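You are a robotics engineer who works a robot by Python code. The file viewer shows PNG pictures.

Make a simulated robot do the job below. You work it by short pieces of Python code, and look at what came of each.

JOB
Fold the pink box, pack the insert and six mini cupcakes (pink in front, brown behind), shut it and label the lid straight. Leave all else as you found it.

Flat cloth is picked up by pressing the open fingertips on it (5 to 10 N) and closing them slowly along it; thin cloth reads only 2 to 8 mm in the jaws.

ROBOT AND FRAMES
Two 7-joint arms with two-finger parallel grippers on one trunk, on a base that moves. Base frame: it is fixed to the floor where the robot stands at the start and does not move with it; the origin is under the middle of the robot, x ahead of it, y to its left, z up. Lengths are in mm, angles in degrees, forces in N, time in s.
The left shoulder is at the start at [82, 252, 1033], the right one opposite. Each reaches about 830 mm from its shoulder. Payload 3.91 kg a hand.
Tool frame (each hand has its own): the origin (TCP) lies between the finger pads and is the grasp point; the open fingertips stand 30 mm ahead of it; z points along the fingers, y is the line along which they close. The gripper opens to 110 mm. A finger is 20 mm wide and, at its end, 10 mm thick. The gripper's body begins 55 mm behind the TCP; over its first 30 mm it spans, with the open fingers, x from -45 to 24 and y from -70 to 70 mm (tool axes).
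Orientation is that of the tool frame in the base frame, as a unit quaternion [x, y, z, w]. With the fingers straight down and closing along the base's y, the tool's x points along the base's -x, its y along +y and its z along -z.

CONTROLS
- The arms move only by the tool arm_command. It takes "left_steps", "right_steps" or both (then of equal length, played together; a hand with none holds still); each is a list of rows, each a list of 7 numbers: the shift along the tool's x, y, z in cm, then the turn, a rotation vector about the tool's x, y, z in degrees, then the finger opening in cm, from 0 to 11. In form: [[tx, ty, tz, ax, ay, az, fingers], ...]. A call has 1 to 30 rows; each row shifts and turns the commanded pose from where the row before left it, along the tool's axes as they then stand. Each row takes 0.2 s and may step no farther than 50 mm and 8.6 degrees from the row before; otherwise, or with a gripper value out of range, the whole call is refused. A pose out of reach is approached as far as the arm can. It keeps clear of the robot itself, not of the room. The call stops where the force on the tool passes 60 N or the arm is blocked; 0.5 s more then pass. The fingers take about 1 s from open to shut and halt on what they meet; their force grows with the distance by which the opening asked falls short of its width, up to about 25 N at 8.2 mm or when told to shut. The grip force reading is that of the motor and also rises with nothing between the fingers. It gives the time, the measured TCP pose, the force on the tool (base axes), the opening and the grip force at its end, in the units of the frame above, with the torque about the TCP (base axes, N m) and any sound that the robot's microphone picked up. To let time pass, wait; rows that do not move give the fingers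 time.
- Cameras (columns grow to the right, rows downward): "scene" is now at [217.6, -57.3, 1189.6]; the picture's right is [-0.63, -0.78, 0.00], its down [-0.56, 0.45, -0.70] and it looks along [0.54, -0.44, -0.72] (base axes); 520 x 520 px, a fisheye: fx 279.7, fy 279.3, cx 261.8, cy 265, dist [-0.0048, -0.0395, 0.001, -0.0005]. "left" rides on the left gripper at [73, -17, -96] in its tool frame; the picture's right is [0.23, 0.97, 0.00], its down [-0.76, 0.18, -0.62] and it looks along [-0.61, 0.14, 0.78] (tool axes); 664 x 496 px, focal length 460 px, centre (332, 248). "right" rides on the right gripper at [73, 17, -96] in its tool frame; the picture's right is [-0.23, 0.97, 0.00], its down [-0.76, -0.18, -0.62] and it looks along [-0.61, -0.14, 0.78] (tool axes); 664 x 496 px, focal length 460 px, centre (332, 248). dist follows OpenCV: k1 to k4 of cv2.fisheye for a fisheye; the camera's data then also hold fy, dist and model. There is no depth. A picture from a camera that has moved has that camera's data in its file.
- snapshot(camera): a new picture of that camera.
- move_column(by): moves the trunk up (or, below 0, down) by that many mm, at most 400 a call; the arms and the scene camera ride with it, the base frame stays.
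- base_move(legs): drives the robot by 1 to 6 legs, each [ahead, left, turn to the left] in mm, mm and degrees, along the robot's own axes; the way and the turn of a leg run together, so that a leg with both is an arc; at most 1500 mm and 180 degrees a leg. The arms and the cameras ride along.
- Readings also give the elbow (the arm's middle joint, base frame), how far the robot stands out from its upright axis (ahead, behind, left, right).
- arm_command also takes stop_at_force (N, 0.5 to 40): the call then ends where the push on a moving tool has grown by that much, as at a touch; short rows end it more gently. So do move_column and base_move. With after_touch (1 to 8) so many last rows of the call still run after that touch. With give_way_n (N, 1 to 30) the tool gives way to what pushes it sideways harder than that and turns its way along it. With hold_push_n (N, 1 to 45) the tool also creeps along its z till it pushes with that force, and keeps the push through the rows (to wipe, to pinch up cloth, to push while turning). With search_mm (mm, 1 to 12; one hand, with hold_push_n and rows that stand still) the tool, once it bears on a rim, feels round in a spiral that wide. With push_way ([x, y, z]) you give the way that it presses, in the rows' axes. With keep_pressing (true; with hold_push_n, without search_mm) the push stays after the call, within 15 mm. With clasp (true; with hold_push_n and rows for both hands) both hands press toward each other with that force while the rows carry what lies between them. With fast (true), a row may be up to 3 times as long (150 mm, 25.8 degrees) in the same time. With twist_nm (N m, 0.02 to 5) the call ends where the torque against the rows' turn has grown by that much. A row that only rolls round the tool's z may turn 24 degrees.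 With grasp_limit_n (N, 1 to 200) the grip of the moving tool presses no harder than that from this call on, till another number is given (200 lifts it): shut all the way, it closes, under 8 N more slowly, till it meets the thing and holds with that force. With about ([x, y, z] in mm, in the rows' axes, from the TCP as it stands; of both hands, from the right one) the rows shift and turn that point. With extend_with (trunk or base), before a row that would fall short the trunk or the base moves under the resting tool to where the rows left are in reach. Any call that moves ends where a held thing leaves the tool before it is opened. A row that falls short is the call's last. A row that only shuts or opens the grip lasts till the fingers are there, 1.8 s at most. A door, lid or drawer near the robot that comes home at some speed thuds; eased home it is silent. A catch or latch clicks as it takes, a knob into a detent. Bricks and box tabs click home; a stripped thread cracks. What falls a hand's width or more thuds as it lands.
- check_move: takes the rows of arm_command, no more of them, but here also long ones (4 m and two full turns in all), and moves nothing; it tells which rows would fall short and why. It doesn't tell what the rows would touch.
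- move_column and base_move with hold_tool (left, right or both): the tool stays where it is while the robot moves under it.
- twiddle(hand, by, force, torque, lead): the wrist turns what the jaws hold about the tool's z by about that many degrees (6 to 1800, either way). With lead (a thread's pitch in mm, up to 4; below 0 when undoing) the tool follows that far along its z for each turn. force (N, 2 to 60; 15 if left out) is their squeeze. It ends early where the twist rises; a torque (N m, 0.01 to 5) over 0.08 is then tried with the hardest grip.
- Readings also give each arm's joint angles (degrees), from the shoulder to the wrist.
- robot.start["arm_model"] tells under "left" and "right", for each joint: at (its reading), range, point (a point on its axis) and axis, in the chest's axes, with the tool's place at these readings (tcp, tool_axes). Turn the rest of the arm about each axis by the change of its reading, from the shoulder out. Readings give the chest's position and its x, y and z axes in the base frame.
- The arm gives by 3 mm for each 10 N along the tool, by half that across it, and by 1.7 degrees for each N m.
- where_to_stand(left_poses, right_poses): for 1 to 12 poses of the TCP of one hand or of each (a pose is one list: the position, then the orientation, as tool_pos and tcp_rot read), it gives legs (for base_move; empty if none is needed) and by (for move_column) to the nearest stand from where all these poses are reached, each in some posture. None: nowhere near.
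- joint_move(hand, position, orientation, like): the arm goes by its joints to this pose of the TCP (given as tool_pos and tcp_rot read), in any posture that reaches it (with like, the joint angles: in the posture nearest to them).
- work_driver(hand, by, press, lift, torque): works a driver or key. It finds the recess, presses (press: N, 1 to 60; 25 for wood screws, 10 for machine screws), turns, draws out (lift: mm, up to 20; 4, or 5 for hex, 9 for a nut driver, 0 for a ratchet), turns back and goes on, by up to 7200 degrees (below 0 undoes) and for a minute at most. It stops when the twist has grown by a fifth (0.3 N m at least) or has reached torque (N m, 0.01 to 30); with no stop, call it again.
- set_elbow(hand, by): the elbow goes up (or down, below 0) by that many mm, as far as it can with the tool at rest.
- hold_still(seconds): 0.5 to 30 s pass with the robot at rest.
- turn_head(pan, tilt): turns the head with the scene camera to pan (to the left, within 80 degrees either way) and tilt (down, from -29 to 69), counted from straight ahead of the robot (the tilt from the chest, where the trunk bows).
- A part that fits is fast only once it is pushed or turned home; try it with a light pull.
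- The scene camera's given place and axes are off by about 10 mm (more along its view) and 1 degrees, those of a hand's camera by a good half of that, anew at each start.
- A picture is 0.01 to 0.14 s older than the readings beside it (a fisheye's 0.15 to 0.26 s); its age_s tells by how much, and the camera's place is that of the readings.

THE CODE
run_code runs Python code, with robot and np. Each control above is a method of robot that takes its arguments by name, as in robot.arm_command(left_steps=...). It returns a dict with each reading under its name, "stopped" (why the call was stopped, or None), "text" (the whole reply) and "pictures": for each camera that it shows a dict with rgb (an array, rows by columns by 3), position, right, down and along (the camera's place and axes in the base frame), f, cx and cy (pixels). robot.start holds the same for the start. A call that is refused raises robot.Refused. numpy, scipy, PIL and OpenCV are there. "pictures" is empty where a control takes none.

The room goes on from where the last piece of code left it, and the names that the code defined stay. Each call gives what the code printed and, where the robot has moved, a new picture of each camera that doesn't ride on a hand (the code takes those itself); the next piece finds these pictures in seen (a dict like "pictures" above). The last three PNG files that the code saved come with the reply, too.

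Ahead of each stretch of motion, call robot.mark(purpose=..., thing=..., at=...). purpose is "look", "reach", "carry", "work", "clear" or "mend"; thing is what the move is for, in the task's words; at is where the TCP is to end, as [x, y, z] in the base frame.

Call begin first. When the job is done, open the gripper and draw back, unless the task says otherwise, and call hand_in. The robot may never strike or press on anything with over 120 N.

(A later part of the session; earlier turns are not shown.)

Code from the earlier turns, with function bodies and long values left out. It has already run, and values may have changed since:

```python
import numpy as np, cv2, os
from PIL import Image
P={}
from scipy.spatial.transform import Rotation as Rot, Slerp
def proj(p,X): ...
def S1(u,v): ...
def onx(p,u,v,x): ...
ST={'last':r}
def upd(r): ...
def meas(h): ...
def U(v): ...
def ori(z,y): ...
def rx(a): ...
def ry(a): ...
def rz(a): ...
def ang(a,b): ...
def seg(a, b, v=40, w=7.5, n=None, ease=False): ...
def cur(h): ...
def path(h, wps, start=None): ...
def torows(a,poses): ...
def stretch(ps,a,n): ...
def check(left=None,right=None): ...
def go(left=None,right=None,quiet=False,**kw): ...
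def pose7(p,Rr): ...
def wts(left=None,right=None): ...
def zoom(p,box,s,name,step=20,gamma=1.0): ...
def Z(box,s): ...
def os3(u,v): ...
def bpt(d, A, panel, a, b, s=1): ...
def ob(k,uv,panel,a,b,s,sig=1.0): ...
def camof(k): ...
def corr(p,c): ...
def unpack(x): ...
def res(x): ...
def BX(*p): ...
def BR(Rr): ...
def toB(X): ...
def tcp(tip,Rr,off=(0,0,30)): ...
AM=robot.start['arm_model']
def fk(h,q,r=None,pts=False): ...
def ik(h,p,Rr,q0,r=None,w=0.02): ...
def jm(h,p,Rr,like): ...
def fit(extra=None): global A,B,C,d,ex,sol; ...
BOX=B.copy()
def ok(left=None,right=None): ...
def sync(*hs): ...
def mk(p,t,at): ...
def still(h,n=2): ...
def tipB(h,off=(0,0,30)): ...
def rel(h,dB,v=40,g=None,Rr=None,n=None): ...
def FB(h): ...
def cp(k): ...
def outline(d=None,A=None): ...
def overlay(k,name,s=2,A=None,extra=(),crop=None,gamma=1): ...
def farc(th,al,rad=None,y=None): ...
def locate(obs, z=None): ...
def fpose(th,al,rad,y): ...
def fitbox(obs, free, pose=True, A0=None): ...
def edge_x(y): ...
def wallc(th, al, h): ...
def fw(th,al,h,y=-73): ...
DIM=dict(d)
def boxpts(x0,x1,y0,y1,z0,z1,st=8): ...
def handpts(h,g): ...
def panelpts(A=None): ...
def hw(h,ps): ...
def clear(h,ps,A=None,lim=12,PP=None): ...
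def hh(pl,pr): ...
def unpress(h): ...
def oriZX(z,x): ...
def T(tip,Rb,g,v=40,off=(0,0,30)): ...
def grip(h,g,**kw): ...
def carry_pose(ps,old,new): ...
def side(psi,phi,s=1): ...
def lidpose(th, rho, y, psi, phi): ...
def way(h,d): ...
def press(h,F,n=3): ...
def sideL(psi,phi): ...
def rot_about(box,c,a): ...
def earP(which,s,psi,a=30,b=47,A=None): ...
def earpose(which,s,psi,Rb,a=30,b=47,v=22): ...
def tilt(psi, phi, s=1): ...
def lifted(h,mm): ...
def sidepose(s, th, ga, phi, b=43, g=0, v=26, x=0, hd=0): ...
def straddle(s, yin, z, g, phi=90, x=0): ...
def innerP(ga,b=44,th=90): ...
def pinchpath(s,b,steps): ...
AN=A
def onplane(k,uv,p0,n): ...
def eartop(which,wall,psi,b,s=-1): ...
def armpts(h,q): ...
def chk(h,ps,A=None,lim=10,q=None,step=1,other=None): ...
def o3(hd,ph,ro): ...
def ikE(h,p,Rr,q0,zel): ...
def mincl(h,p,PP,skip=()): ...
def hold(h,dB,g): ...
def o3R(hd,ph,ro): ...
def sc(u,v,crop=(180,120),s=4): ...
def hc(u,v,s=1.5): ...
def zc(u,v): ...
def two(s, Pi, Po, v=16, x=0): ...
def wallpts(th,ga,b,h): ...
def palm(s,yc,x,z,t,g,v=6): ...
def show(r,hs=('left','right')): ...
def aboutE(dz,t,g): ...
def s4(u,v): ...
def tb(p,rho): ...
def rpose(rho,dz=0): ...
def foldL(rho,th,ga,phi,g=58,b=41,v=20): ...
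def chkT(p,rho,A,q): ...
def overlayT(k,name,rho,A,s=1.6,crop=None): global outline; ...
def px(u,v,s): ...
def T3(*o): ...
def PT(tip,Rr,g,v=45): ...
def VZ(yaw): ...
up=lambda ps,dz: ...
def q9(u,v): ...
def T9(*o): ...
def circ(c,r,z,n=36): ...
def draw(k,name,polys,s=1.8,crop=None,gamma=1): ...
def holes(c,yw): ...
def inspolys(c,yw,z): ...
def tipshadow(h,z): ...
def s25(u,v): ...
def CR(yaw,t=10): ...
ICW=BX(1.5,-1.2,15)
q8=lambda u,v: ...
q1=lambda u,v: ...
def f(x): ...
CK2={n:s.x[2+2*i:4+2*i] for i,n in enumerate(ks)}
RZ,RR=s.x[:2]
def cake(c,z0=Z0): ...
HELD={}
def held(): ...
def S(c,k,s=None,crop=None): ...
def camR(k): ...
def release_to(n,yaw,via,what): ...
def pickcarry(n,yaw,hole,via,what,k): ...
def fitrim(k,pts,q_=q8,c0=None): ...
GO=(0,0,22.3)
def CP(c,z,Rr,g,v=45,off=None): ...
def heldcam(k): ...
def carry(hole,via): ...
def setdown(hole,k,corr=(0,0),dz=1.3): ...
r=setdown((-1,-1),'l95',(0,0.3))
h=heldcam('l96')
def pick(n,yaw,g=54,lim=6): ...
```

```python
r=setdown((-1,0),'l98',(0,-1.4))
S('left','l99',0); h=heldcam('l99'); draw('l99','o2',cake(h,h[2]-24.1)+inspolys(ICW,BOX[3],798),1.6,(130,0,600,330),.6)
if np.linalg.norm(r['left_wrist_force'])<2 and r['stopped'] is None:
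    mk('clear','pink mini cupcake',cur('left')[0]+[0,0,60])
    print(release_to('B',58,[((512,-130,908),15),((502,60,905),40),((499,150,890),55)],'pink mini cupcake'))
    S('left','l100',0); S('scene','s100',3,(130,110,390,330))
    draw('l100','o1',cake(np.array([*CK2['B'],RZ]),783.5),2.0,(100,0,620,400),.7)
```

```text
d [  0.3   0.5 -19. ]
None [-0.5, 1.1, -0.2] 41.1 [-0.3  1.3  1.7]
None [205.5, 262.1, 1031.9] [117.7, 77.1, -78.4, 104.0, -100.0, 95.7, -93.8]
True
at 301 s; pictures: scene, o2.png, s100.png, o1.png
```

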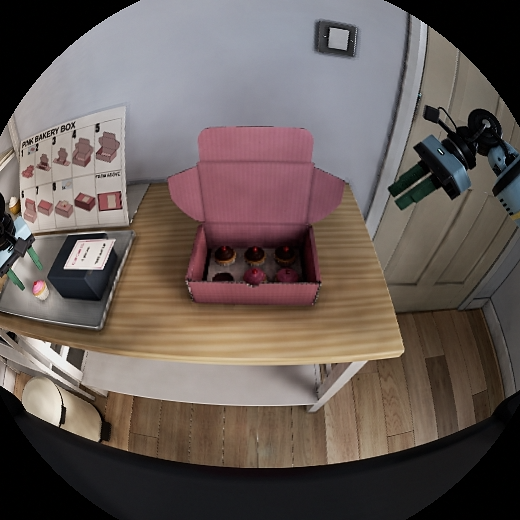

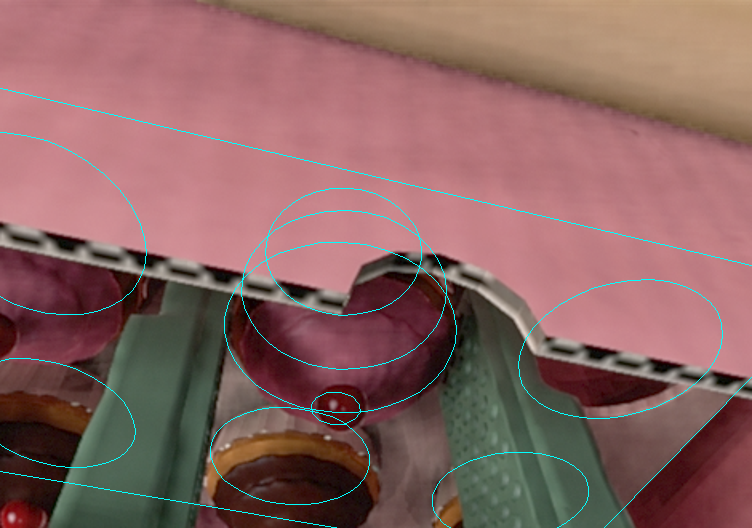

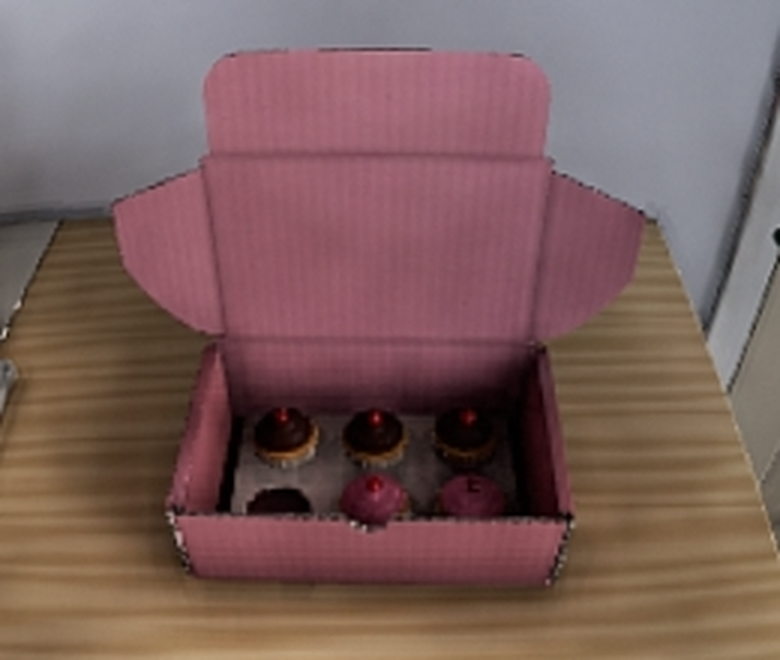

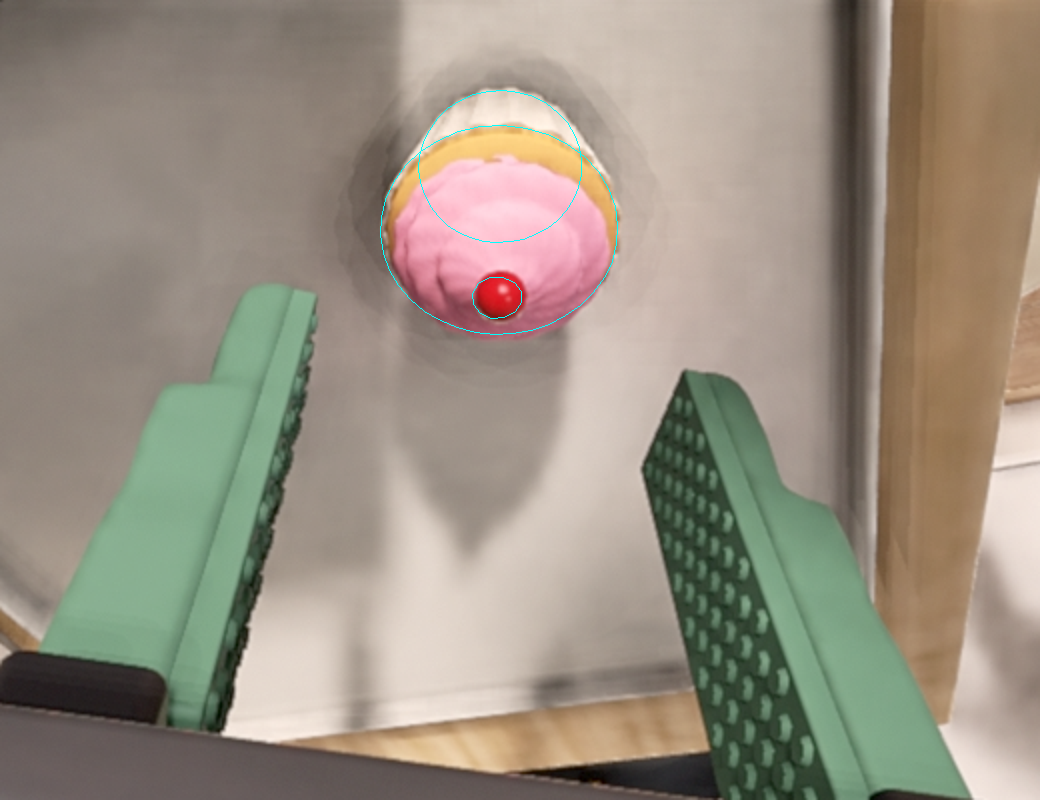

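```python
print(pickcarry('B',58,(-1,1),[((498,150,897),54),((498,40,906),32),((506,-140,905),8)],'pink mini cupcake','l101'))
```

```text
err [ 0.  -2.  -0.3] [-0.6, -0.1, 0.7]
off [-1.4  1.4 22.2] w 41.3 4.6 None
[{}, {}, {}, {}, {}, {}, {}, {}]
None 41.3 err [-1.3  0.5  0.9]
cam [-2.6  0.6 23.1]
True
at 307 s; pictures: scene, o1.png
```

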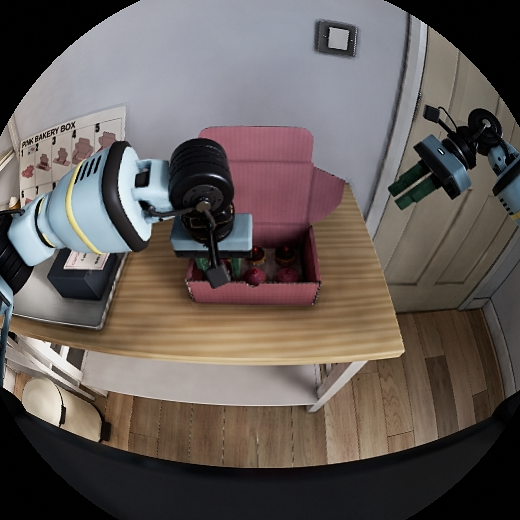

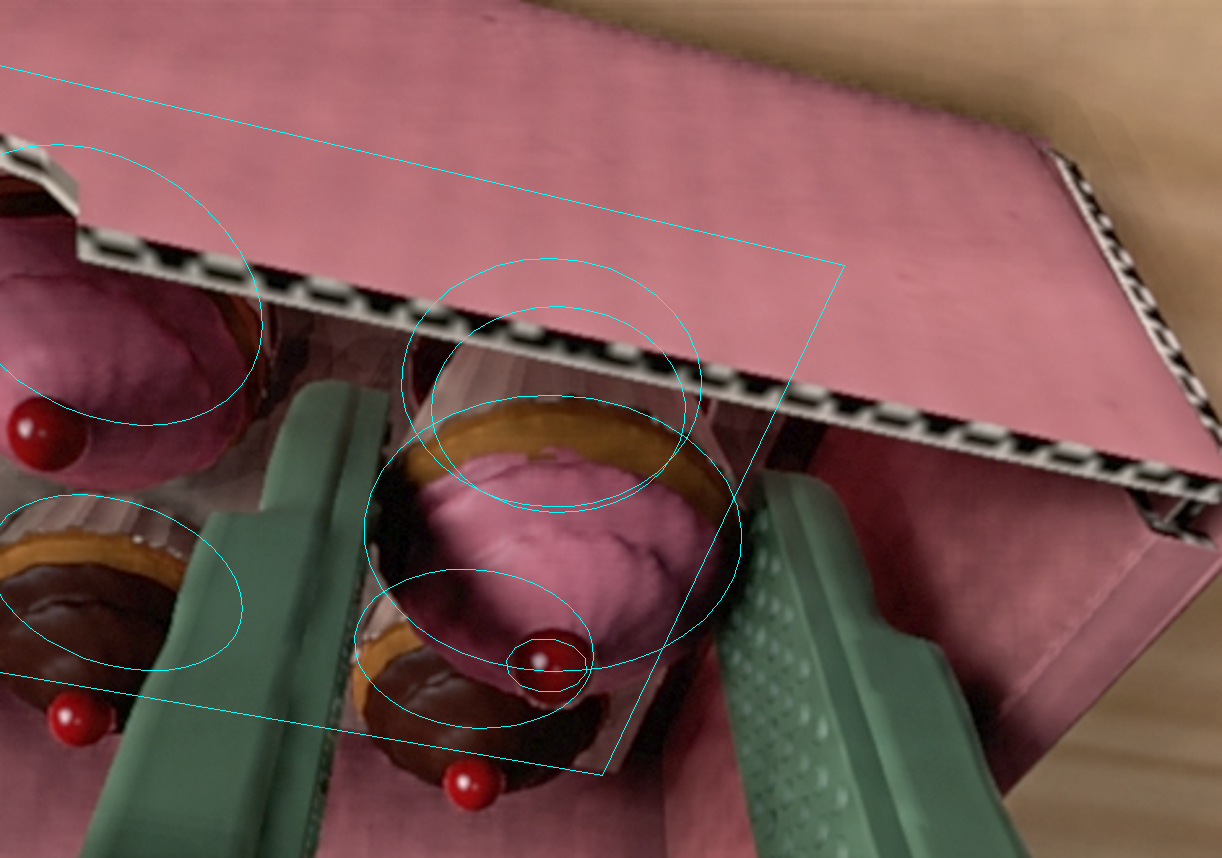

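```python
r=setdown((-1,1),'l101',(-1.2,0.7))
S('left','l102',0); h=heldcam('l102'); draw('l102','o2',cake(h,h[2]-24.1)+inspolys(ICW,BOX[3],798),1.6,(130,0,600,330),.6)
for k in ['l1','l71','l78','l79']:
    print(k,P[k]['position'],P[k]['along'])
Image.fromarray(P['l1']['rgb']).resize((1328,992),Image.LANCZOS).save('o3.png')
Image.fromarray(P['l78']['rgb']).resize((1328,992),Image.LANCZOS).save('o4.png')
```

```text
d [  1.4   0.1 -20.5]
None [-0.1, 0.8, -0.5] 41.3 [-0.4  0.8  2.5]
l1 [ 363.2  144.2 1002.4] [ 1.   0.1 -0.2]
l71 [ 549.5 -144.2 1062.6] [ 0.   0.6 -0.8]
l78 [557.6 -16.6 959.1] [ 0.7  0.3 -0.7]
l79 [562.3 -18.5 999.9] [ 0.7  0.3 -0.7]
at 309 s; pictures: scene, o2.png, o3.png, o4.png
```

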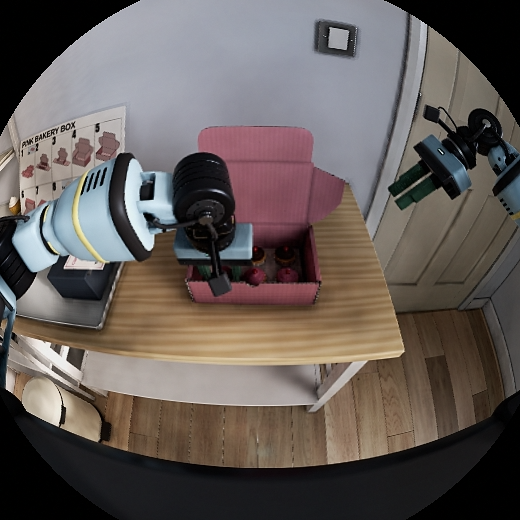

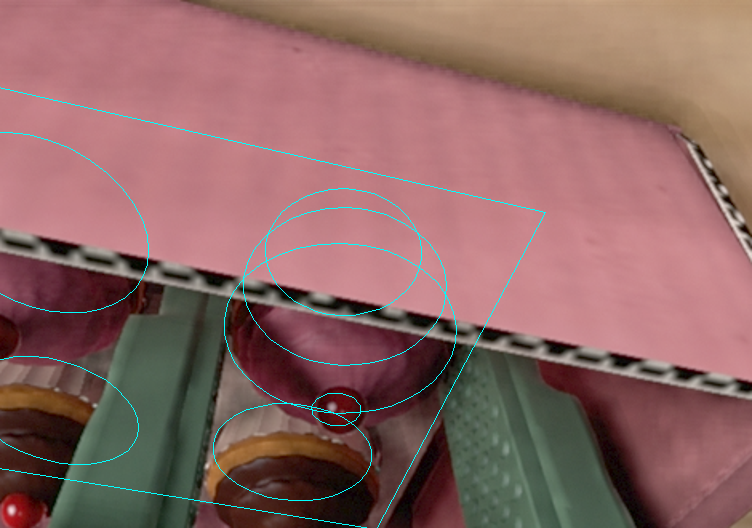

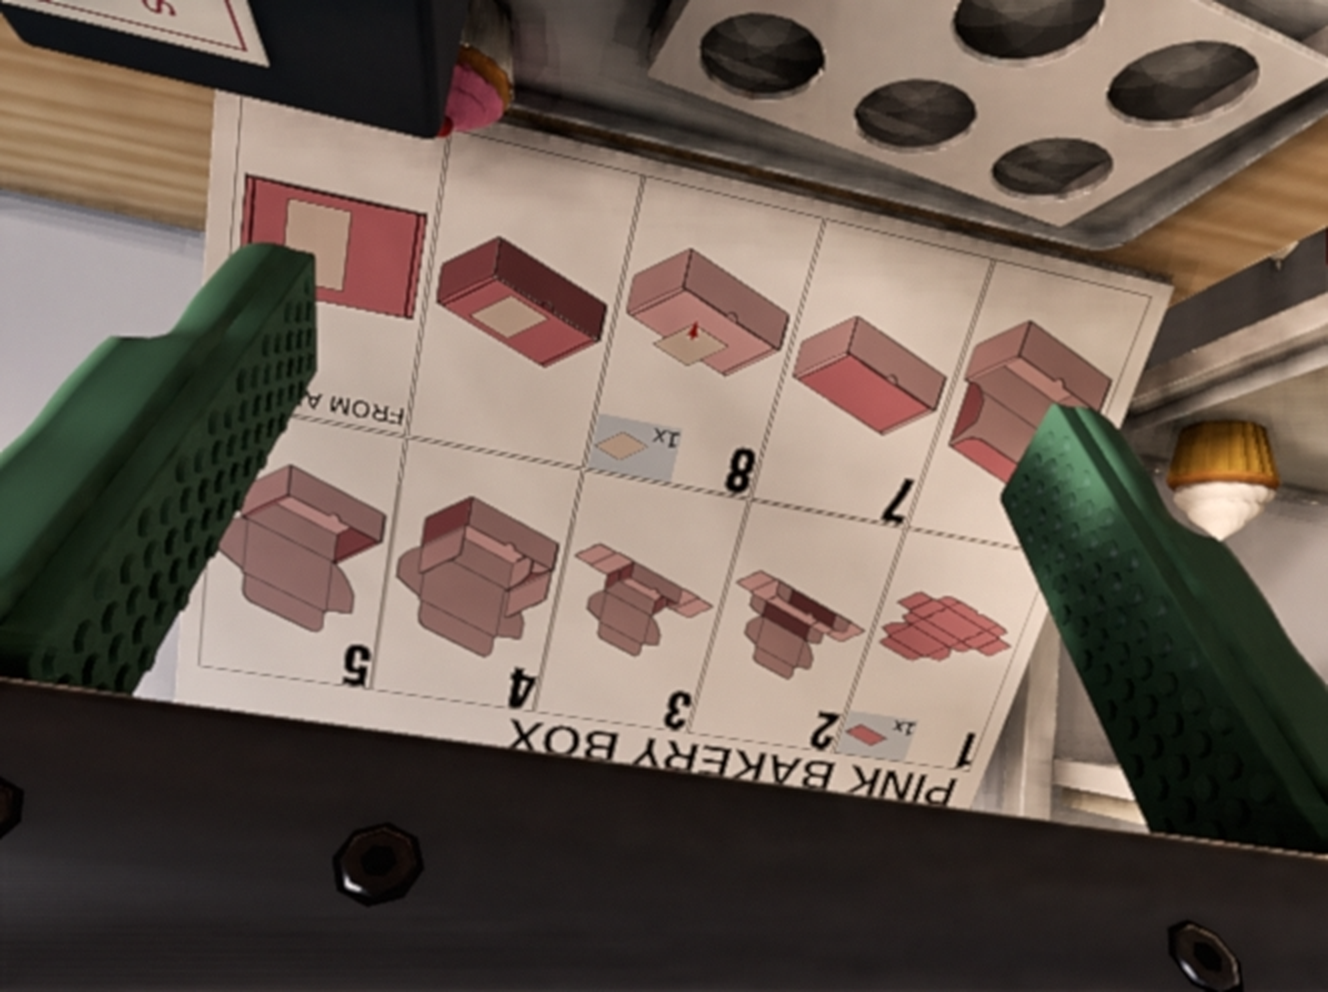

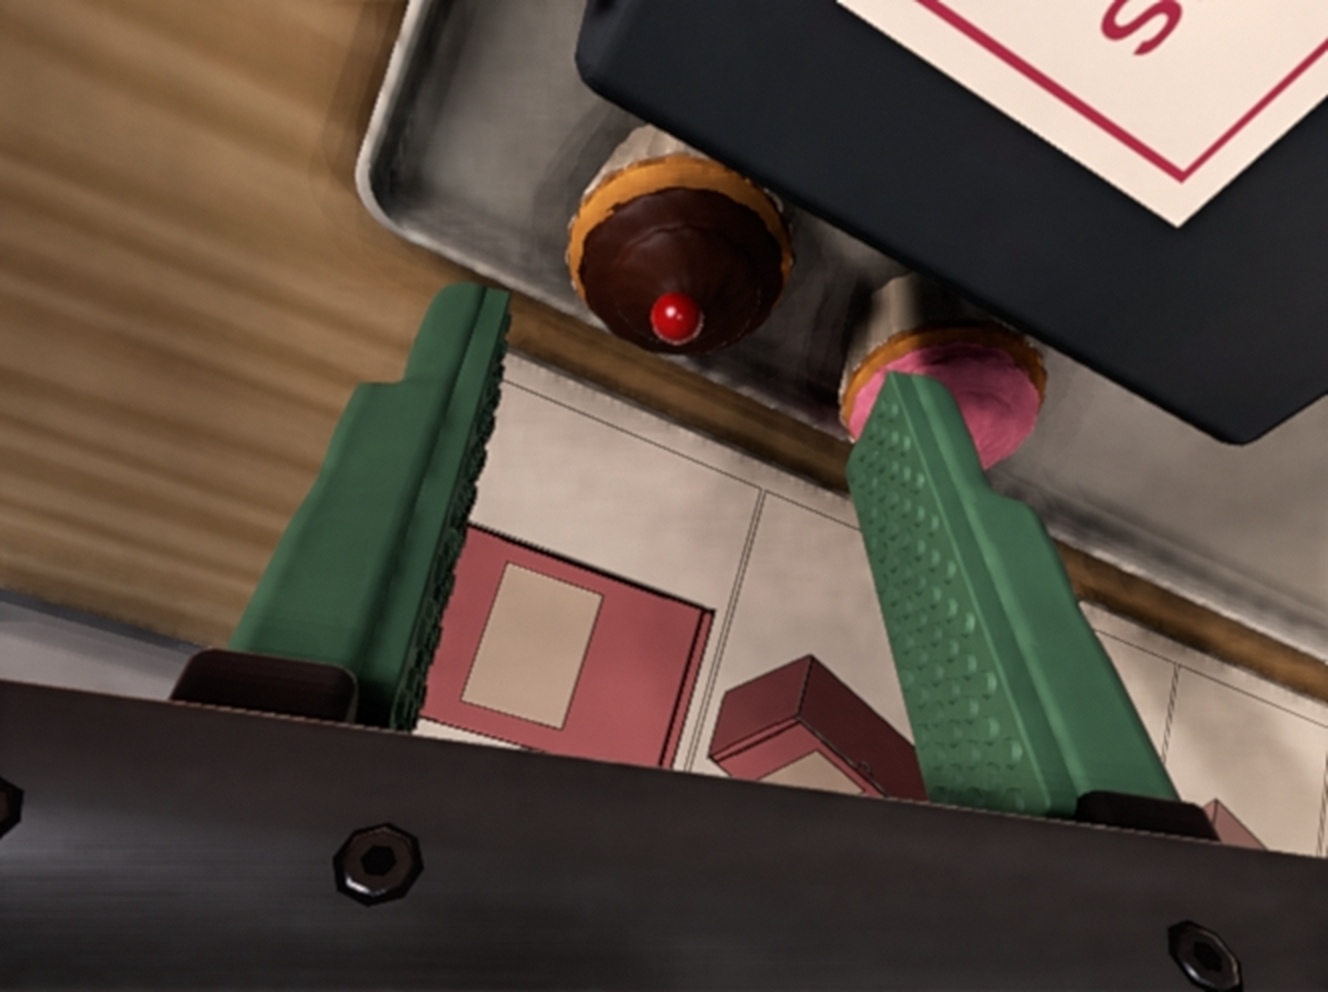

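```python
import cv2
o_=np.array([706,0,788.]); e2=U(np.array([855,0,1045.])-o_); e1=np.array([0,-1.,0])
def rect(k,y0=440,y1=-30,v0=-10,v1=310,s=3,o_=o_,e1=e1,e2=e2):
    p=cp(k); uu,vv=np.meshgrid(np.arange(-y0,-y1,1/s),np.arange(v1,v0,-1/s))
    X=o_+uu[...,None]*e1+vv[...,None]*e2
    uv=proj(p,X.reshape(-1,3)).reshape(*uu.shape,2).astype(np.float32)
    return cv2.remap(p['rgb'],uv[...,0],uv[...,1],cv2.INTER_CUBIC)
Image.fromarray(rect('l1')).save('o1.png')
ims=[rect(k,120,-30,0,140,4) for k in ['l71','l78','l79','l94']]
Image.fromarray(np.vstack([np.hstack(ims[:2]),np.hstack(ims[2:])])).save('o2.png')
print([k for k in P if k[0] in 'lr'])
```

```text
['left', 'right', 'l1', 'l3', 'r3', 'l4', 'r4', 'r5', 'r6', 'l6', 'r7', 'r8', 'r9', 'r10', 'l10', 'r11', 'l11', 'r12', 'l12', 'r13', 'l13', 'r14', 'l14', 'r15', 'l15', 'r16', 'l16', 'r17', 'r18', 'l18', 'r19', 'l19', 'r20', 'l20', 'r21', 'r22', 'l22', 'r23', 'r24', 'r25', 'l25', 'r26', 'r27', 'l27', 'r28', 'r29', 'r30', 'l30', 'r31', 'l31', 'r32', 'r33', 'r34', 'r36', 'r37', 'r38', 'r39', 'l39', 'r40', 'r42', 'l42', 'r43', 'l44', 'r44', 'l45', 'l46', 'l47', 'l48', 'l49', 'r49', 'r50', 'r51', 'r52', 'r53', 'r54', 'l54', 'r55', 'l55', 'r56', 'r57', 'r58', 'r59', 'r60', 'l60', 'r61', 'r62', 'l62', 'l63', 'l64', 'l65', 'l66', 'l67', 'l68', 'l69', 'l70', 'l71', 'l72', 'l73', 'l74', 'l75', 'l76', 'l77', 'l78', 'l79', 'l80', 'l81', 'l82', 'l83', 'l84', 'l85', 'l86', 'l87', 'l88', 'l89', 'l90', 'l91', 'l92', 'l93', 'l94', 'l95', 'l96', 'l97', 'l98', 'l99', 'l100', 'l101', 'l102']
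at 309 s; pictures: o1.png, o2.png
```

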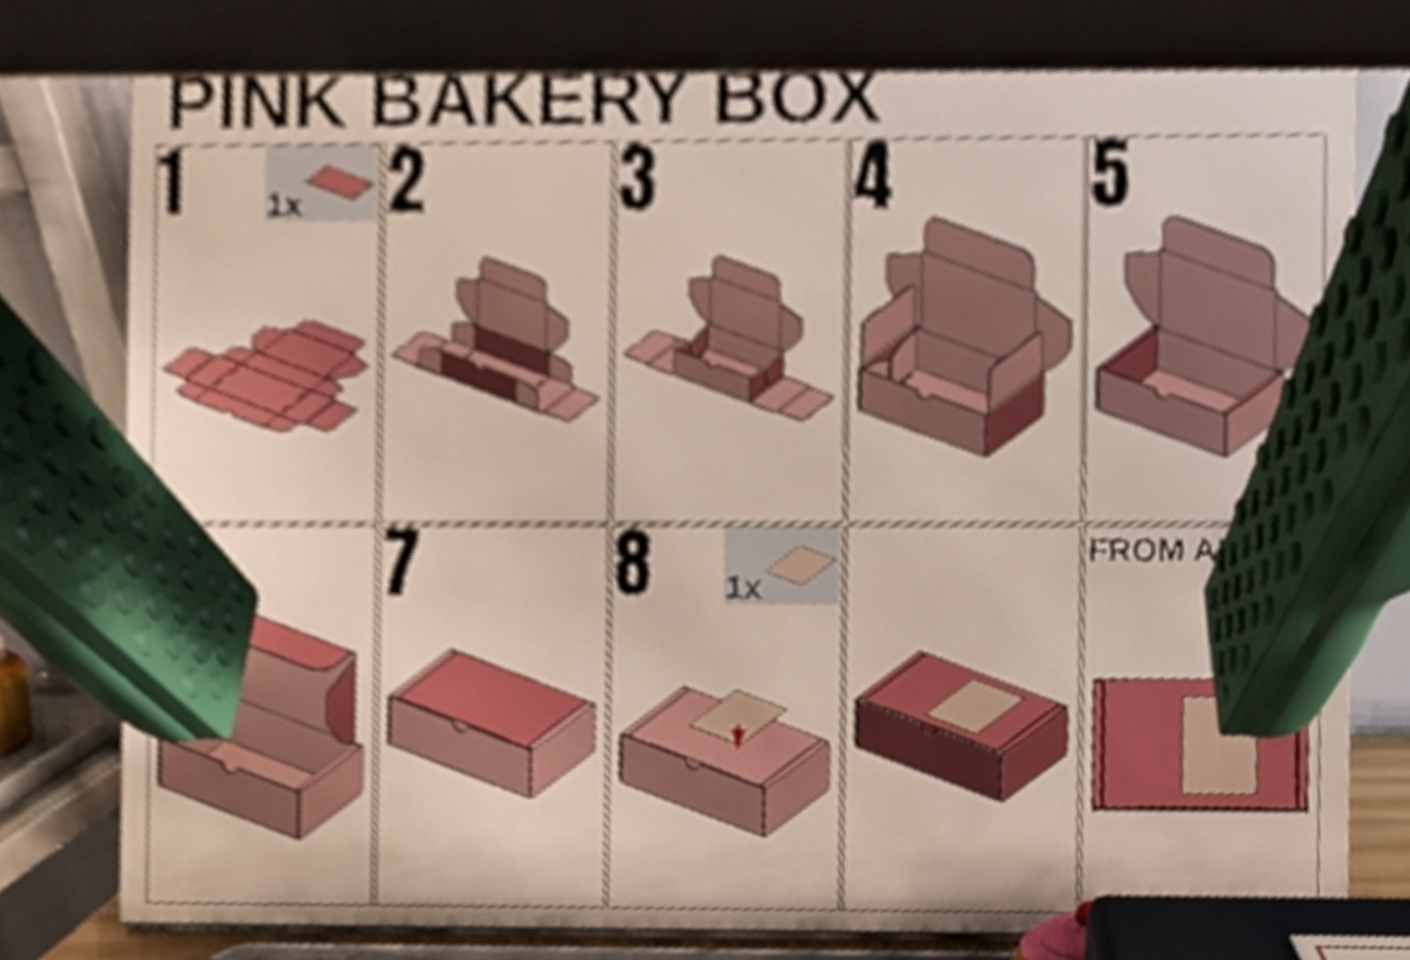

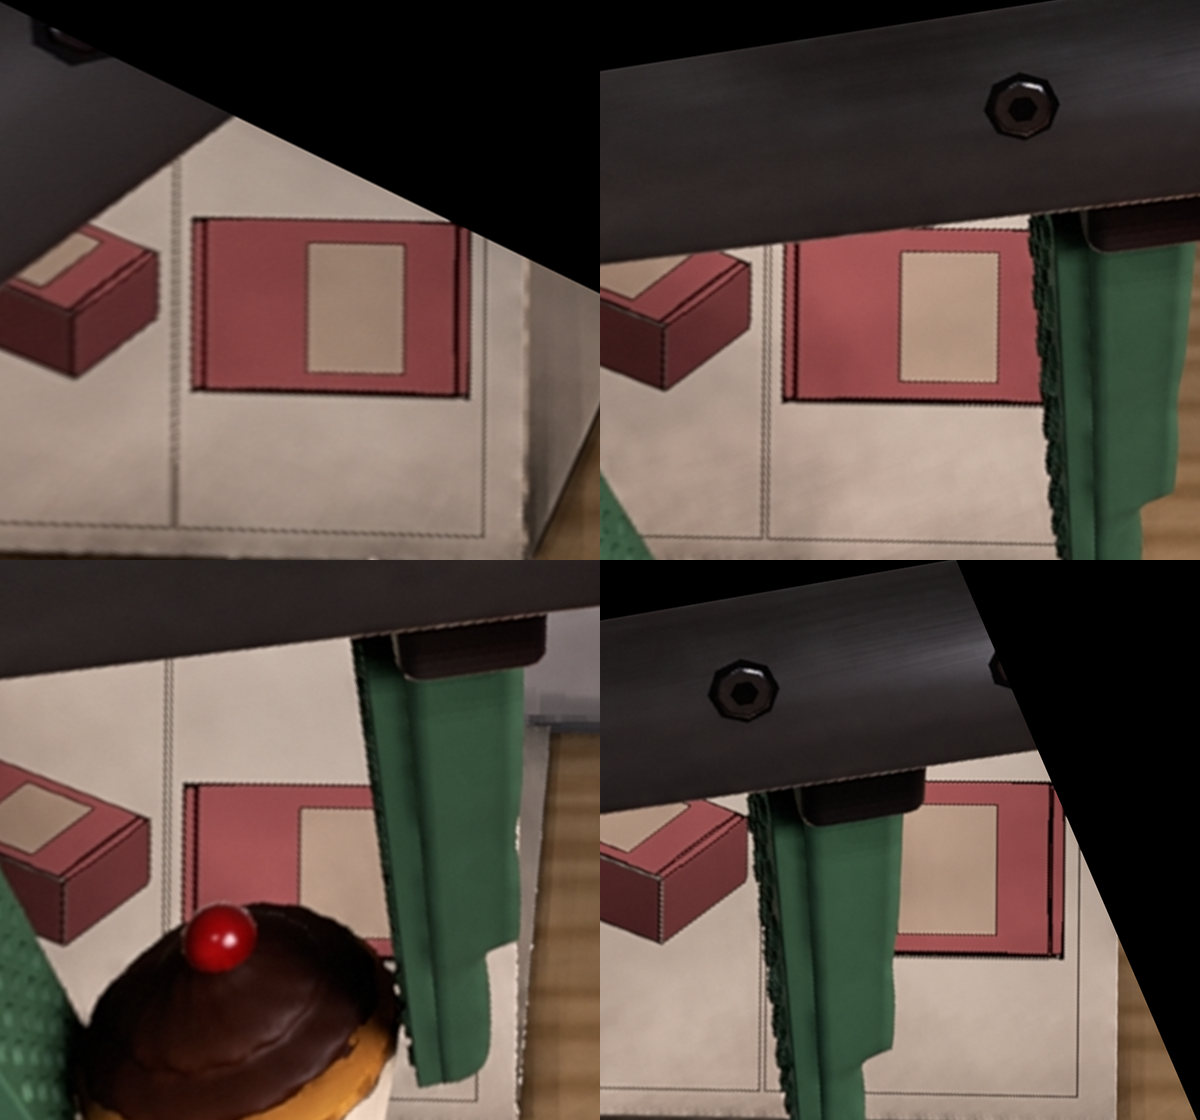

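```python
S('right','r102',0); S('scene','s102',0)
overlay('r102','o1',2,gamma=.7); overlay('s100','o2',4.5,crop=(150,110,370,320),gamma=.8)
print(ST['last']['right_joint angles'],ST['last']['left_joint angles'])
```

```text
[118.1, 49.3, -65.7, 81.0, -63.0, 87.2, -55.4] [118.4, 23.9, -86.3, 101.6, -104.3, 90.1, -102.9]
at 309 s; pictures: o1.png, o2.png
```

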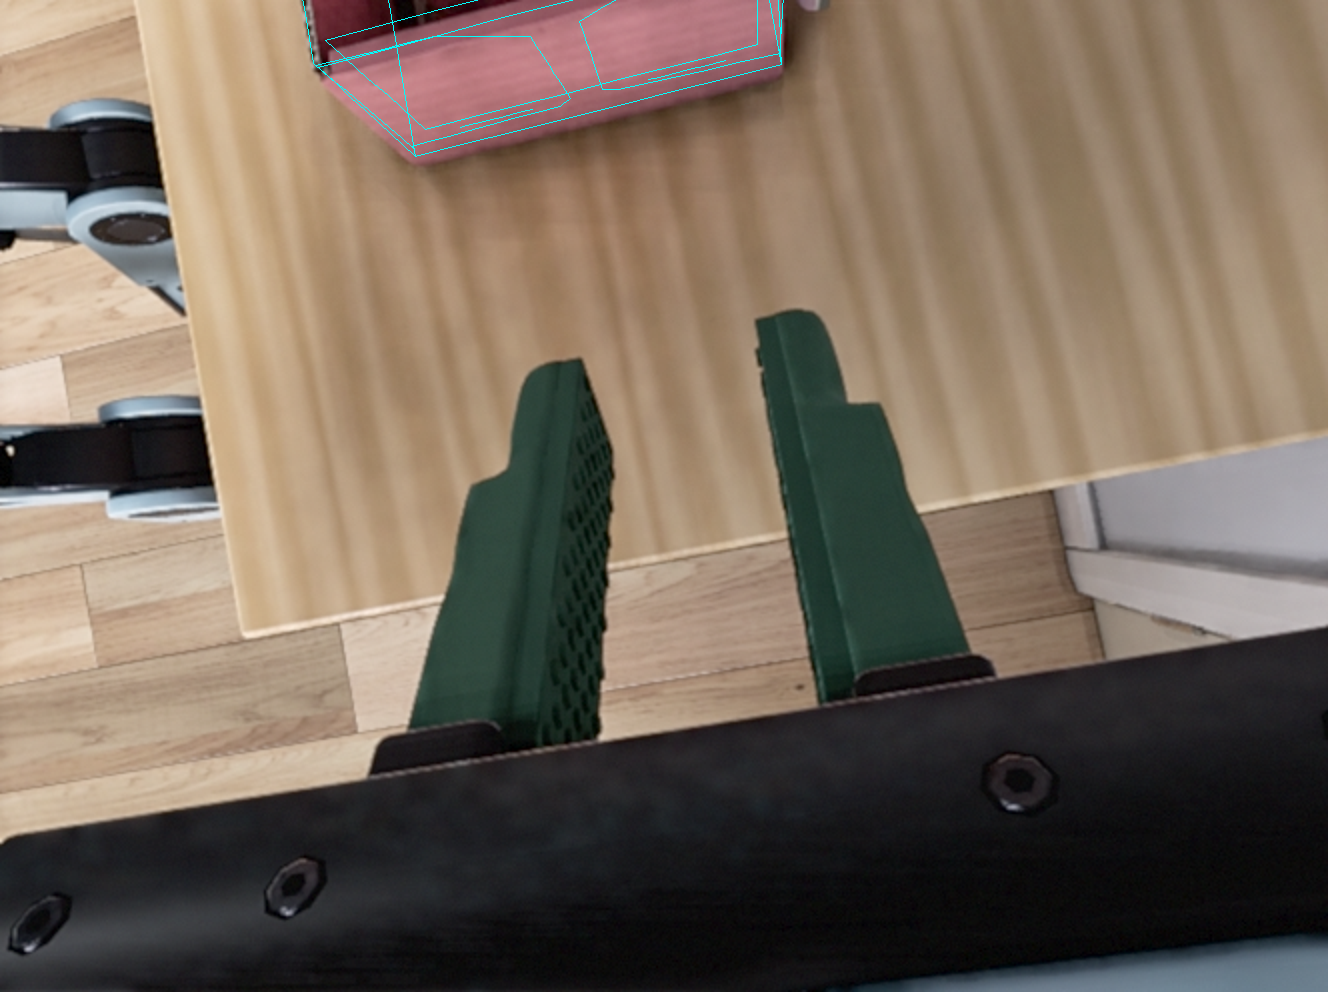

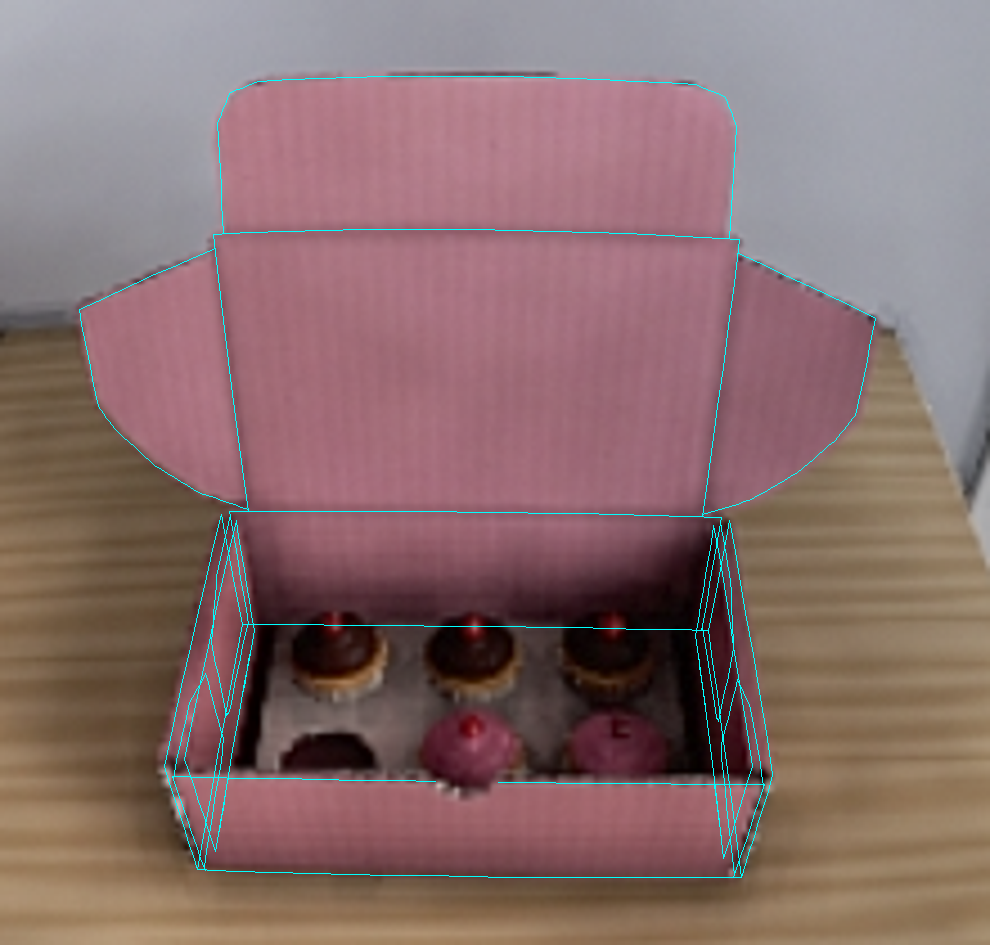

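```python
def lidfr(A):
    t=np.radians(A['back']); o=np.array([DIM['D'],0,0])+DIM['Hb']*np.array([np.cos(t),0,np.sin(t)]); t+=np.radians(A['lid'])
    return o,np.array([np.cos(t),0,np.sin(t)]),np.array([-np.sin(t),0,np.cos(t)])
def tuckfr(A):
    o,e,nn=lidfr(A); t=np.radians(A['back']+A['lid']+A['tuck'])
    return o+DIM['Ld']*e,np.array([np.cos(t),0,np.sin(t)]),np.array([-np.sin(t),0,np.cos(t)])
def Aw(**k):
    A=dict(AN)
    if 'th' in k: A['lid']=180-k.pop('th')-A['back']
    if 'fl' in k: A['flL']=A['flR']=k.pop('fl')
    A.update(k); return A
def tuckpose(A,g,yt=-66,d=28,v=40,dz=0):
    o,e,nn=tuckfr(A); return T(o+d*e+[0,yt,dz],oriZX([0,1,0],e),g,v)
def flappose(s,A,g,back=0,a0=80,b0=24,phi=50,v=40,dv=(0,0,0)):
    o,e,nn=lidfr(A); t2=np.radians(A['flL' if s>0 else 'flR']); f=np.array([0,s*np.cos(t2),0])+nn*np.sin(t2); ph=np.radians(phi)
    z=-(np.cos(ph)*f+np.sin(ph)*e); x=np.cos(ph)*e-np.sin(ph)*f
    return T(o+a0*e+[0,s*DIM['Lw'],0]+b0*f-back*z+dv,oriZX(z,x),g,v)
print(AM['right']['range'])
def chk1(h,p,A,q,other=None,lim=12):
    q,e=ik(h,p[0],p[1],q); J=armpts(h,q); c=clear(h,p[:3],A=A,lim=lim); zm=c.pop('zmin')
    print(np.round(toB(p[0]+p[1].apply([0,0,30]))),c,'zmin',min(zm.values()),'q',np.round(q).astype(int).tolist(),e,'elb',np.round(J[3]).astype(int).tolist(),'wr',np.round(J[5]).astype(int).tolist(),(hh(p[:3],other[:3]) if h=='left' else hh(other[:3],p[:3])) if other else ''); return q
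q=np.array(ST['last']['right_joint angles'])
print('tuck')
for t in [0,30,60,90,112,56]: A=Aw(tuck=t); q=chk1('right',tuckpose(A,3),A,q)
ql=np.array(ST['last']['left_joint angles'])
seq=[Aw(tuck=56,fl=f) for f in (0,25,50,75,95)]+[Aw(tuck=56,fl=95,th=t) for t in (80,65,52,42)]
print('right flap')
for A in seq: q=chk1('right',flappose(-1,A,3),A,q,flappose(1,A,3))
print('left flap')
for A in seq: ql=chk1('left',flappose(1,A,3),A,ql)
```

```text
[[-66.0, 170.0], [-23.0, 147.0], [-147.0, 147.0], [2.0, 144.0], [-164.0, 164.0], [-115.0, 115.0], [-172.0, 172.0]]
tuck
[ 82. -66. 225.] {'fing-tuckR': 2, 'body-flR': 8} zmin 159 q [99, 29, -47, 71, -42, 63, -65] 0.0 elb [340, -709, 926] wr [618, -604, 1008] 
[ 68. -66. 222.] {'fing-tuckR': 2, 'body-flR': 7} zmin 151 q [95, 29, -42, 76, -47, 64, -91] 0.0 elb [331, -710, 908] wr [604, -603, 1006] 
[ 57. -66. 213.] {'fing-tuckR': 2, 'body-flR': 1} zmin 130 q [90, 28, -37, 79, -52, 65, -119] 0.0 elb [323, -706, 888] wr [593, -603, 996] 
[ 52. -66. 199.] {'fing-tuckR': 2, 'body-flR': 2} zmin 126 q [86, 26, -32, 80, -56, 67, -148] 0.0 elb [317, -697, 870] wr [588, -603, 982] 
[ 53. -66. 189.] {'fing-lidR': 11, 'fing-tuckR': 2, 'fing-flR': 11, 'body-flR': 1} zmin 115 q [83, 22, -26, 79, -62, 71, -169] 0.0 elb [315, -678, 852] wr [589, -603, 972] 
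[ 58. -66. 215.] {'fing-tuckR': 2, 'body-flR': 2} zmin 132 q [90, 26, -34, 79, -54, 66, -114] 0.0 elb [324, -700, 884] wr [594, -603, 998] 
right flap
[  77. -121.  147.] {'fing-flR': 2} zmin 139 q [114, 28, -59, 67, -75, 89, -49] 0.0 elb [361, -704, 999] wr [626, -580, 1098] 226
[  66. -119.  147.] {'fing-flR': 2} zmin 140 q [111, 36, -59, 89, -88, 77, -14] 0.0 elb [335, -744, 989] wr [557, -562, 1103] 214
[  58. -112.  148.] {'fing-flR': 2} zmin 141 q [111, 37, -61, 103, -107, 78, 22] 0.0 elb [334, -746, 989] wr [502, -516, 1107] 164
[  53. -103.  148.] {'fing-flR': 2} zmin 142 q [114, 30, -64, 107, -123, 91, 54] 0.0 elb [356, -713, 995] wr [472, -451, 1109] 90
[ 53. -95. 148.] {'fing-flR': 2, 'body-tuckR': 6} zmin 142 q [116, 22, -68, 104, -130, 104, 74] 0.0 elb [377, -669, 1004] wr [469, -394, 1109] 28
[ 33. -95. 142.] {'fing-flR': 2, 'body-tuckR': 6} zmin 134 q [113, 25, -73, 117, -145, 103, 82] 0.0 elb [367, -686, 986] wr [411, -391, 1066] 28
[ 15. -95. 129.] {'fing-flR': 2, 'body-tuckR': 6} zmin 120 q [117, 28, -89, 126, -161, 102, 96] 0.0 elb [364, -698, 999] wr [362, -389, 1005] 28
[  3. -95. 115.] {'fing-flR': 2, 'body-tuckR': 6} zmin 85 q [144, 15, -127, 129, -161, 100, 134] 0.0 elb [375, -631, 1129] wr [333, -388, 944] 28
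[ -5. -95. 103.] {'fing-flR': 2, 'body-tuckR': 6} zmin 45 q [148, 0, -142, 127, -161, 107, 154] 0.0 elb [378, -552, 1149] wr [321, -387, 894] 28
left flap
[ 77. 121. 147.] {'fing-flL': 2} zmin 139 q [118, 32, -66, 67, -68, 86, -52] 0.0 elb [388, 88, 1017] wr [649, -56, 1098] 
[ 66. 119. 147.] {'fing-flL': 2} zmin 140 q [117, 41, -68, 89, -81, 72, -17] 0.0 elb [363, 133, 1014] wr [578, -69, 1103] 
[ 58. 112. 148.] {'fing-flL': 2} zmin 141 q [118, 42, -70, 104, -101, 71, 22] 0.0 elb [360, 139, 1019] wr [520, -110, 1107] 
[ 53. 103. 148.] {'fing-flL': 2} zmin 142 q [120, 36, -73, 109, -117, 84, 56] 0.0 elb [380, 107, 1027] wr [484, -172, 1109] 
[ 53.  95. 148.] {'fing-flL': 2, 'body-tuckL': 6} zmin 142 q [123, 27, -76, 106, -123, 97, 77] 0.0 elb [400, 61, 1037] wr [476, -229, 1110] 
[ 33.  95. 142.] {'fing-flL': 2, 'body-tuckL': 6} zmin 134 q [120, 30, -80, 119, -140, 97, 86] 0.0 elb [393, 78, 1020] wr [418, -226, 1066] 
[ 15.  95. 129.] {'fing-flL': 2, 'body-tuckL': 6} zmin 120 q [117, 32, -89, 128, -161, 100, 95] 0.0 elb [389, 84, 1000] wr [369, -224, 1006] 
[  3.  95. 115.] {'fing-flL': 2, 'body-tuckL': 6} zmin 85 q [147, 16, -132, 131, -161, 98, 138] 0.0 elb [396, 3, 1148] wr [340, -223, 944] 
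[ -5.  95. 103.] {'fing-flL': 2, 'body-tuckL': 6} zmin 45 q [149, 2, -144, 129, -161, 107, 156] 3.6 elb [397, -74, 1155] wr [328, -227, 896]
at 309 s; pictures: none, as the robot has not moved
```

```python
def tuckpose(A,g,back=0,yt=-68,d=24,phi=28,v=40,dz=0):
    o,e,nn=tuckfr(A); ph=np.radians(phi); Y=np.array([0,1.,0]); z=np.cos(ph)*Y-np.sin(ph)*e; x=np.sin(ph)*Y+np.cos(ph)*e
    return T(o+d*e+[0,yt,dz]-back*z,oriZX(z,x),g,v)
FP=dict(a0=64,b0=38,phi=65)
q=np.array(ST['last']['right_joint angles'])
print('tuck')
for t in [0,30,60,85,106,52]: A=Aw(tuck=t); q=chk1('right',tuckpose(A,3),A,q)
ql=np.array(ST['last']['left_joint angles'])
seq=[Aw(tuck=53,fl=f) for f in (0,25,50,75,94)]+[Aw(tuck=53,fl=94,th=t) for t in (80,65,55,46)]
print('right flap')
for A in seq: q=chk1('right',flappose(-1,A,3,**FP),A,q,flappose(1,A,3,**FP),lim=20)
print('left flap')
for A in seq: ql=chk1('left',flappose(1,A,3,**FP),A,ql,lim=20)
```

```text
tuck
[ 82. -68. 221.] {'fing-tuckR': 2} zmin 212 q [116, 29, -61, 67, -55, 74, -52] 0.0 elb [361, -705, 1009] wr [626, -580, 1107] 
[ 70. -68. 219.] {'fing-tuckR': 2} zmin 188 q [110, 37, -58, 88, -68, 57, -65] 0.0 elb [331, -749, 983] wr [562, -578, 1095] 
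[ 60. -68. 211.] {'fing-tuckR': 2} zmin 153 q [101, 43, -55, 102, -81, 39, -81] 0.0 elb [300, -775, 949] wr [512, -575, 1052] 
[ 56. -68. 201.] {'fing-tuckR': 2} zmin 132 q [90, 44, -52, 107, -84, 25, -106] 0.0 elb [278, -779, 910] wr [492, -575, 1000] 
[ 57. -68. 192.] {'fing-lidR': 12, 'fing-tuckR': 2, 'body-flR': 11} zmin 105 q [76, 37, -39, 105, -76, 25, -143] 0.0 elb [261, -748, 847] wr [493, -575, 954] 
[ 62. -68. 213.] {'fing-tuckR': 2} zmin 162 q [100, 40, -50, 99, -81, 47, -75] 0.0 elb [309, -762, 942] wr [523, -576, 1066] 
right flap
[  75. -135.  131.] {'fing-flR': 2} zmin 126 q [120, 26, -68, 66, -80, 94, -48] 0.0 elb [369, -691, 1027] wr [628, -546, 1113] 180
[  59. -131.  132.] {'fing-flR': 2} zmin 127 q [119, 33, -69, 84, -87, 87, -14] 0.0 elb [352, -725, 1023] wr [574, -531, 1116] 185
[  46. -121.  133.] {'fing-flR': 2} zmin 129 q [120, 33, -70, 95, -97, 86, 21] 0.0 elb [350, -728, 1027] wr [530, -495, 1120] 154
[  39. -107.  133.] {'fing-flR': 2, 'body-tuckR': 14} zmin 130 q [122, 29, -73, 98, -106, 93, 52] 0.0 elb [363, -703, 1036] wr [506, -444, 1122] 86
[ 38. -94. 133.] {'fing-flR': 2, 'body-tuckR': 6} zmin 130 q [124, 23, -75, 96, -109, 99, 73] 0.0 elb [377, -671, 1043] wr [504, -401, 1122] 35
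[ 22. -94. 123.] {'fing-flR': 2, 'body-tuckR': 6} zmin 117 q [121, 27, -78, 111, -123, 97, 83] 0.0 elb [369, -692, 1029] wr [441, -398, 1087] 35
[  9. -94. 109.] {'fing-flR': 2, 'body-tuckR': 6} zmin 101 q [118, 29, -85, 123, -143, 98, 92] 0.0 elb [363, -702, 1009] wr [386, -395, 1033] 35
[  3. -94.  98.] {'fing-flR': 2, 'body-tuckR': 6} zmin 88 q [116, 29, -91, 127, -158, 99, 98] 0.0 elb [361, -703, 993] wr [358, -394, 991] 35
[ -1. -94.  87.] {'fing-flR': 2, 'fing-outR': 9, 'fing-innR': 9, 'body-tuckR': 6} zmin 72 q [134, 22, -118, 129, -161, 96, 122] 0.0 elb [374, -671, 1079] wr [339, -393, 949] 35
left flap
[ 75. 135. 131.] {'fing-flL': 2} zmin 126 q [122, 29, -71, 66, -77, 93, -50] 0.0 elb [397, 70, 1035] wr [648, -91, 1113] 
[ 59. 131. 132.] {'fing-flL': 2} zmin 127 q [121, 36, -72, 84, -84, 85, -16] 0.0 elb [380, 107, 1033] wr [592, -101, 1117] 
[ 46. 121. 133.] {'fing-flL': 2} zmin 129 q [123, 37, -74, 96, -94, 84, 19] 0.0 elb [377, 112, 1039] wr [546, -133, 1120] 
[ 39. 107. 133.] {'fing-flL': 2, 'body-tuckL': 14} zmin 130 q [125, 32, -77, 100, -103, 89, 51] 0.0 elb [389, 88, 1049] wr [518, -182, 1122] 
[ 38.  94. 133.] {'fing-flL': 2, 'body-tuckL': 6} zmin 130 q [127, 26, -79, 97, -106, 96, 72] 0.0 elb [401, 56, 1057] wr [512, -225, 1122] 
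[ 22.  94. 123.] {'fing-flL': 2, 'body-tuckL': 6} zmin 117 q [125, 30, -82, 113, -121, 94, 83] 0.0 elb [393, 78, 1044] wr [449, -223, 1087] 
[  9.  94. 109.] {'fing-flL': 2, 'body-tuckL': 6} zmin 101 q [121, 32, -88, 125, -141, 95, 93] 0.0 elb [389, 88, 1023] wr [394, -220, 1033] 
[ 3. 94. 98.] {'fing-flL': 2, 'body-tuckL': 6} zmin 88 q [118, 32, -93, 129, -157, 97, 99] 0.0 elb [387, 89, 1005] wr [365, -219, 991] 
[-1. 94. 87.] {'fing-flL': 2, 'fing-outL': 9, 'fing-innL': 9, 'body-tuckL': 6} zmin 72 q [138, 24, -122, 131, -161, 94, 125] 0.0 elb [399, 48, 1097] wr [347, -218, 949] 
at 309 s; pictures: none, as the robot has not moved
```

```python
sync(); a=cur('left'); t0=tipB('left'); Rr=CR(BOX[3])
pre=flappose(1,AN,30,back=62,**FP)
def mid(Ra,Rb,t): return Slerp([0,1],Rot.concatenate([Ra,Rb]))(t)
W=[PT(BX(t0+[0,0,25]),Rr,48,14),PT(BX(t0+[0,2,64]),Rr,48,25),PT(BX(-14,100,122),mid(Rr,pre[1],.25),42,40),PT(BX(25,155,172),mid(Rr,pre[1],.72),34,40),pre]
L=path('left',W,start=(a[0],a[1],48))
Rp=path('right',[tuckpose(AN,30,back=42)])
q=np.array(ST['last']['left_joint angles'])
for p in L[::2]+[L[-1]]: q=chk1('left',p,AN,q)
print([clear('right',p,lim=15) for p in Rp[-3:]])
print(ok(left=L,right=Rp))
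```

```text
[-26.  57.  31.] {'fing-feL': 9, 'fing-outL': 12, 'fing-innL': 5} zmin 29 q [119, 24, -86, 102, -103, 91, -103] 0.0 elb [405, 43, 1014] wr [487, -254, 1031] 
[-26.  58.  63.] {'fing-innL': 9} zmin 61 q [122, 24, -83, 102, -100, 94, -103] 0.0 elb [406, 43, 1030] wr [487, -253, 1063] 
[-23.  70.  92.] {} zmin 90 q [124, 25, -81, 100, -96, 96, -100] 0.0 elb [404, 50, 1043] wr [498, -240, 1093] 
[-17.  90. 112.] {} zmin 109 q [125, 28, -78, 97, -91, 98, -94] 0.0 elb [399, 63, 1049] wr [518, -214, 1114] 
[ -9. 108. 129.] {} zmin 126 q [126, 30, -76, 93, -87, 99, -87] 0.0 elb [395, 74, 1052] wr [540, -187, 1131] 
[  2. 124. 143.] {} zmin 139 q [126, 31, -75, 88, -83, 100, -80] 0.0 elb [391, 82, 1055] wr [563, -159, 1144] 
[ 13. 140. 157.] {} zmin 153 q [127, 32, -73, 84, -79, 101, -73] 0.0 elb [388, 89, 1058] wr [583, -130, 1155] 
[ 25. 155. 172.] {} zmin 168 q [127, 33, -72, 79, -76, 101, -65] 0.0 elb [385, 95, 1061] wr [600, -100, 1166] 
[ 52. 158. 179.] {'fing-flL': 7} zmin 176 q [127, 31, -72, 70, -75, 100, -59] 0.0 elb [390, 84, 1064] wr [628, -82, 1168] 
[ 79. 161. 187.] {} zmin 181 q [128, 29, -71, 61, -74, 99, -52] 0.0 elb [395, 70, 1067] wr [653, -65, 1169] 
[ 79. 161. 187.] {} zmin 181 q [128, 29, -71, 61, -74, 99, -52] 0.0 elb [395, 70, 1067] wr [653, -65, 1169] 
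[{'zmin': {'fing': 197, 'body': 221, 'cam': 330}}, {'zmin': {'fing': 213, 'body': 229, 'cam': 339}}, {'zmin': {'fing': 230, 'body': 236, 'cam': 347}}]
True
at 309 s; pictures: scene
```

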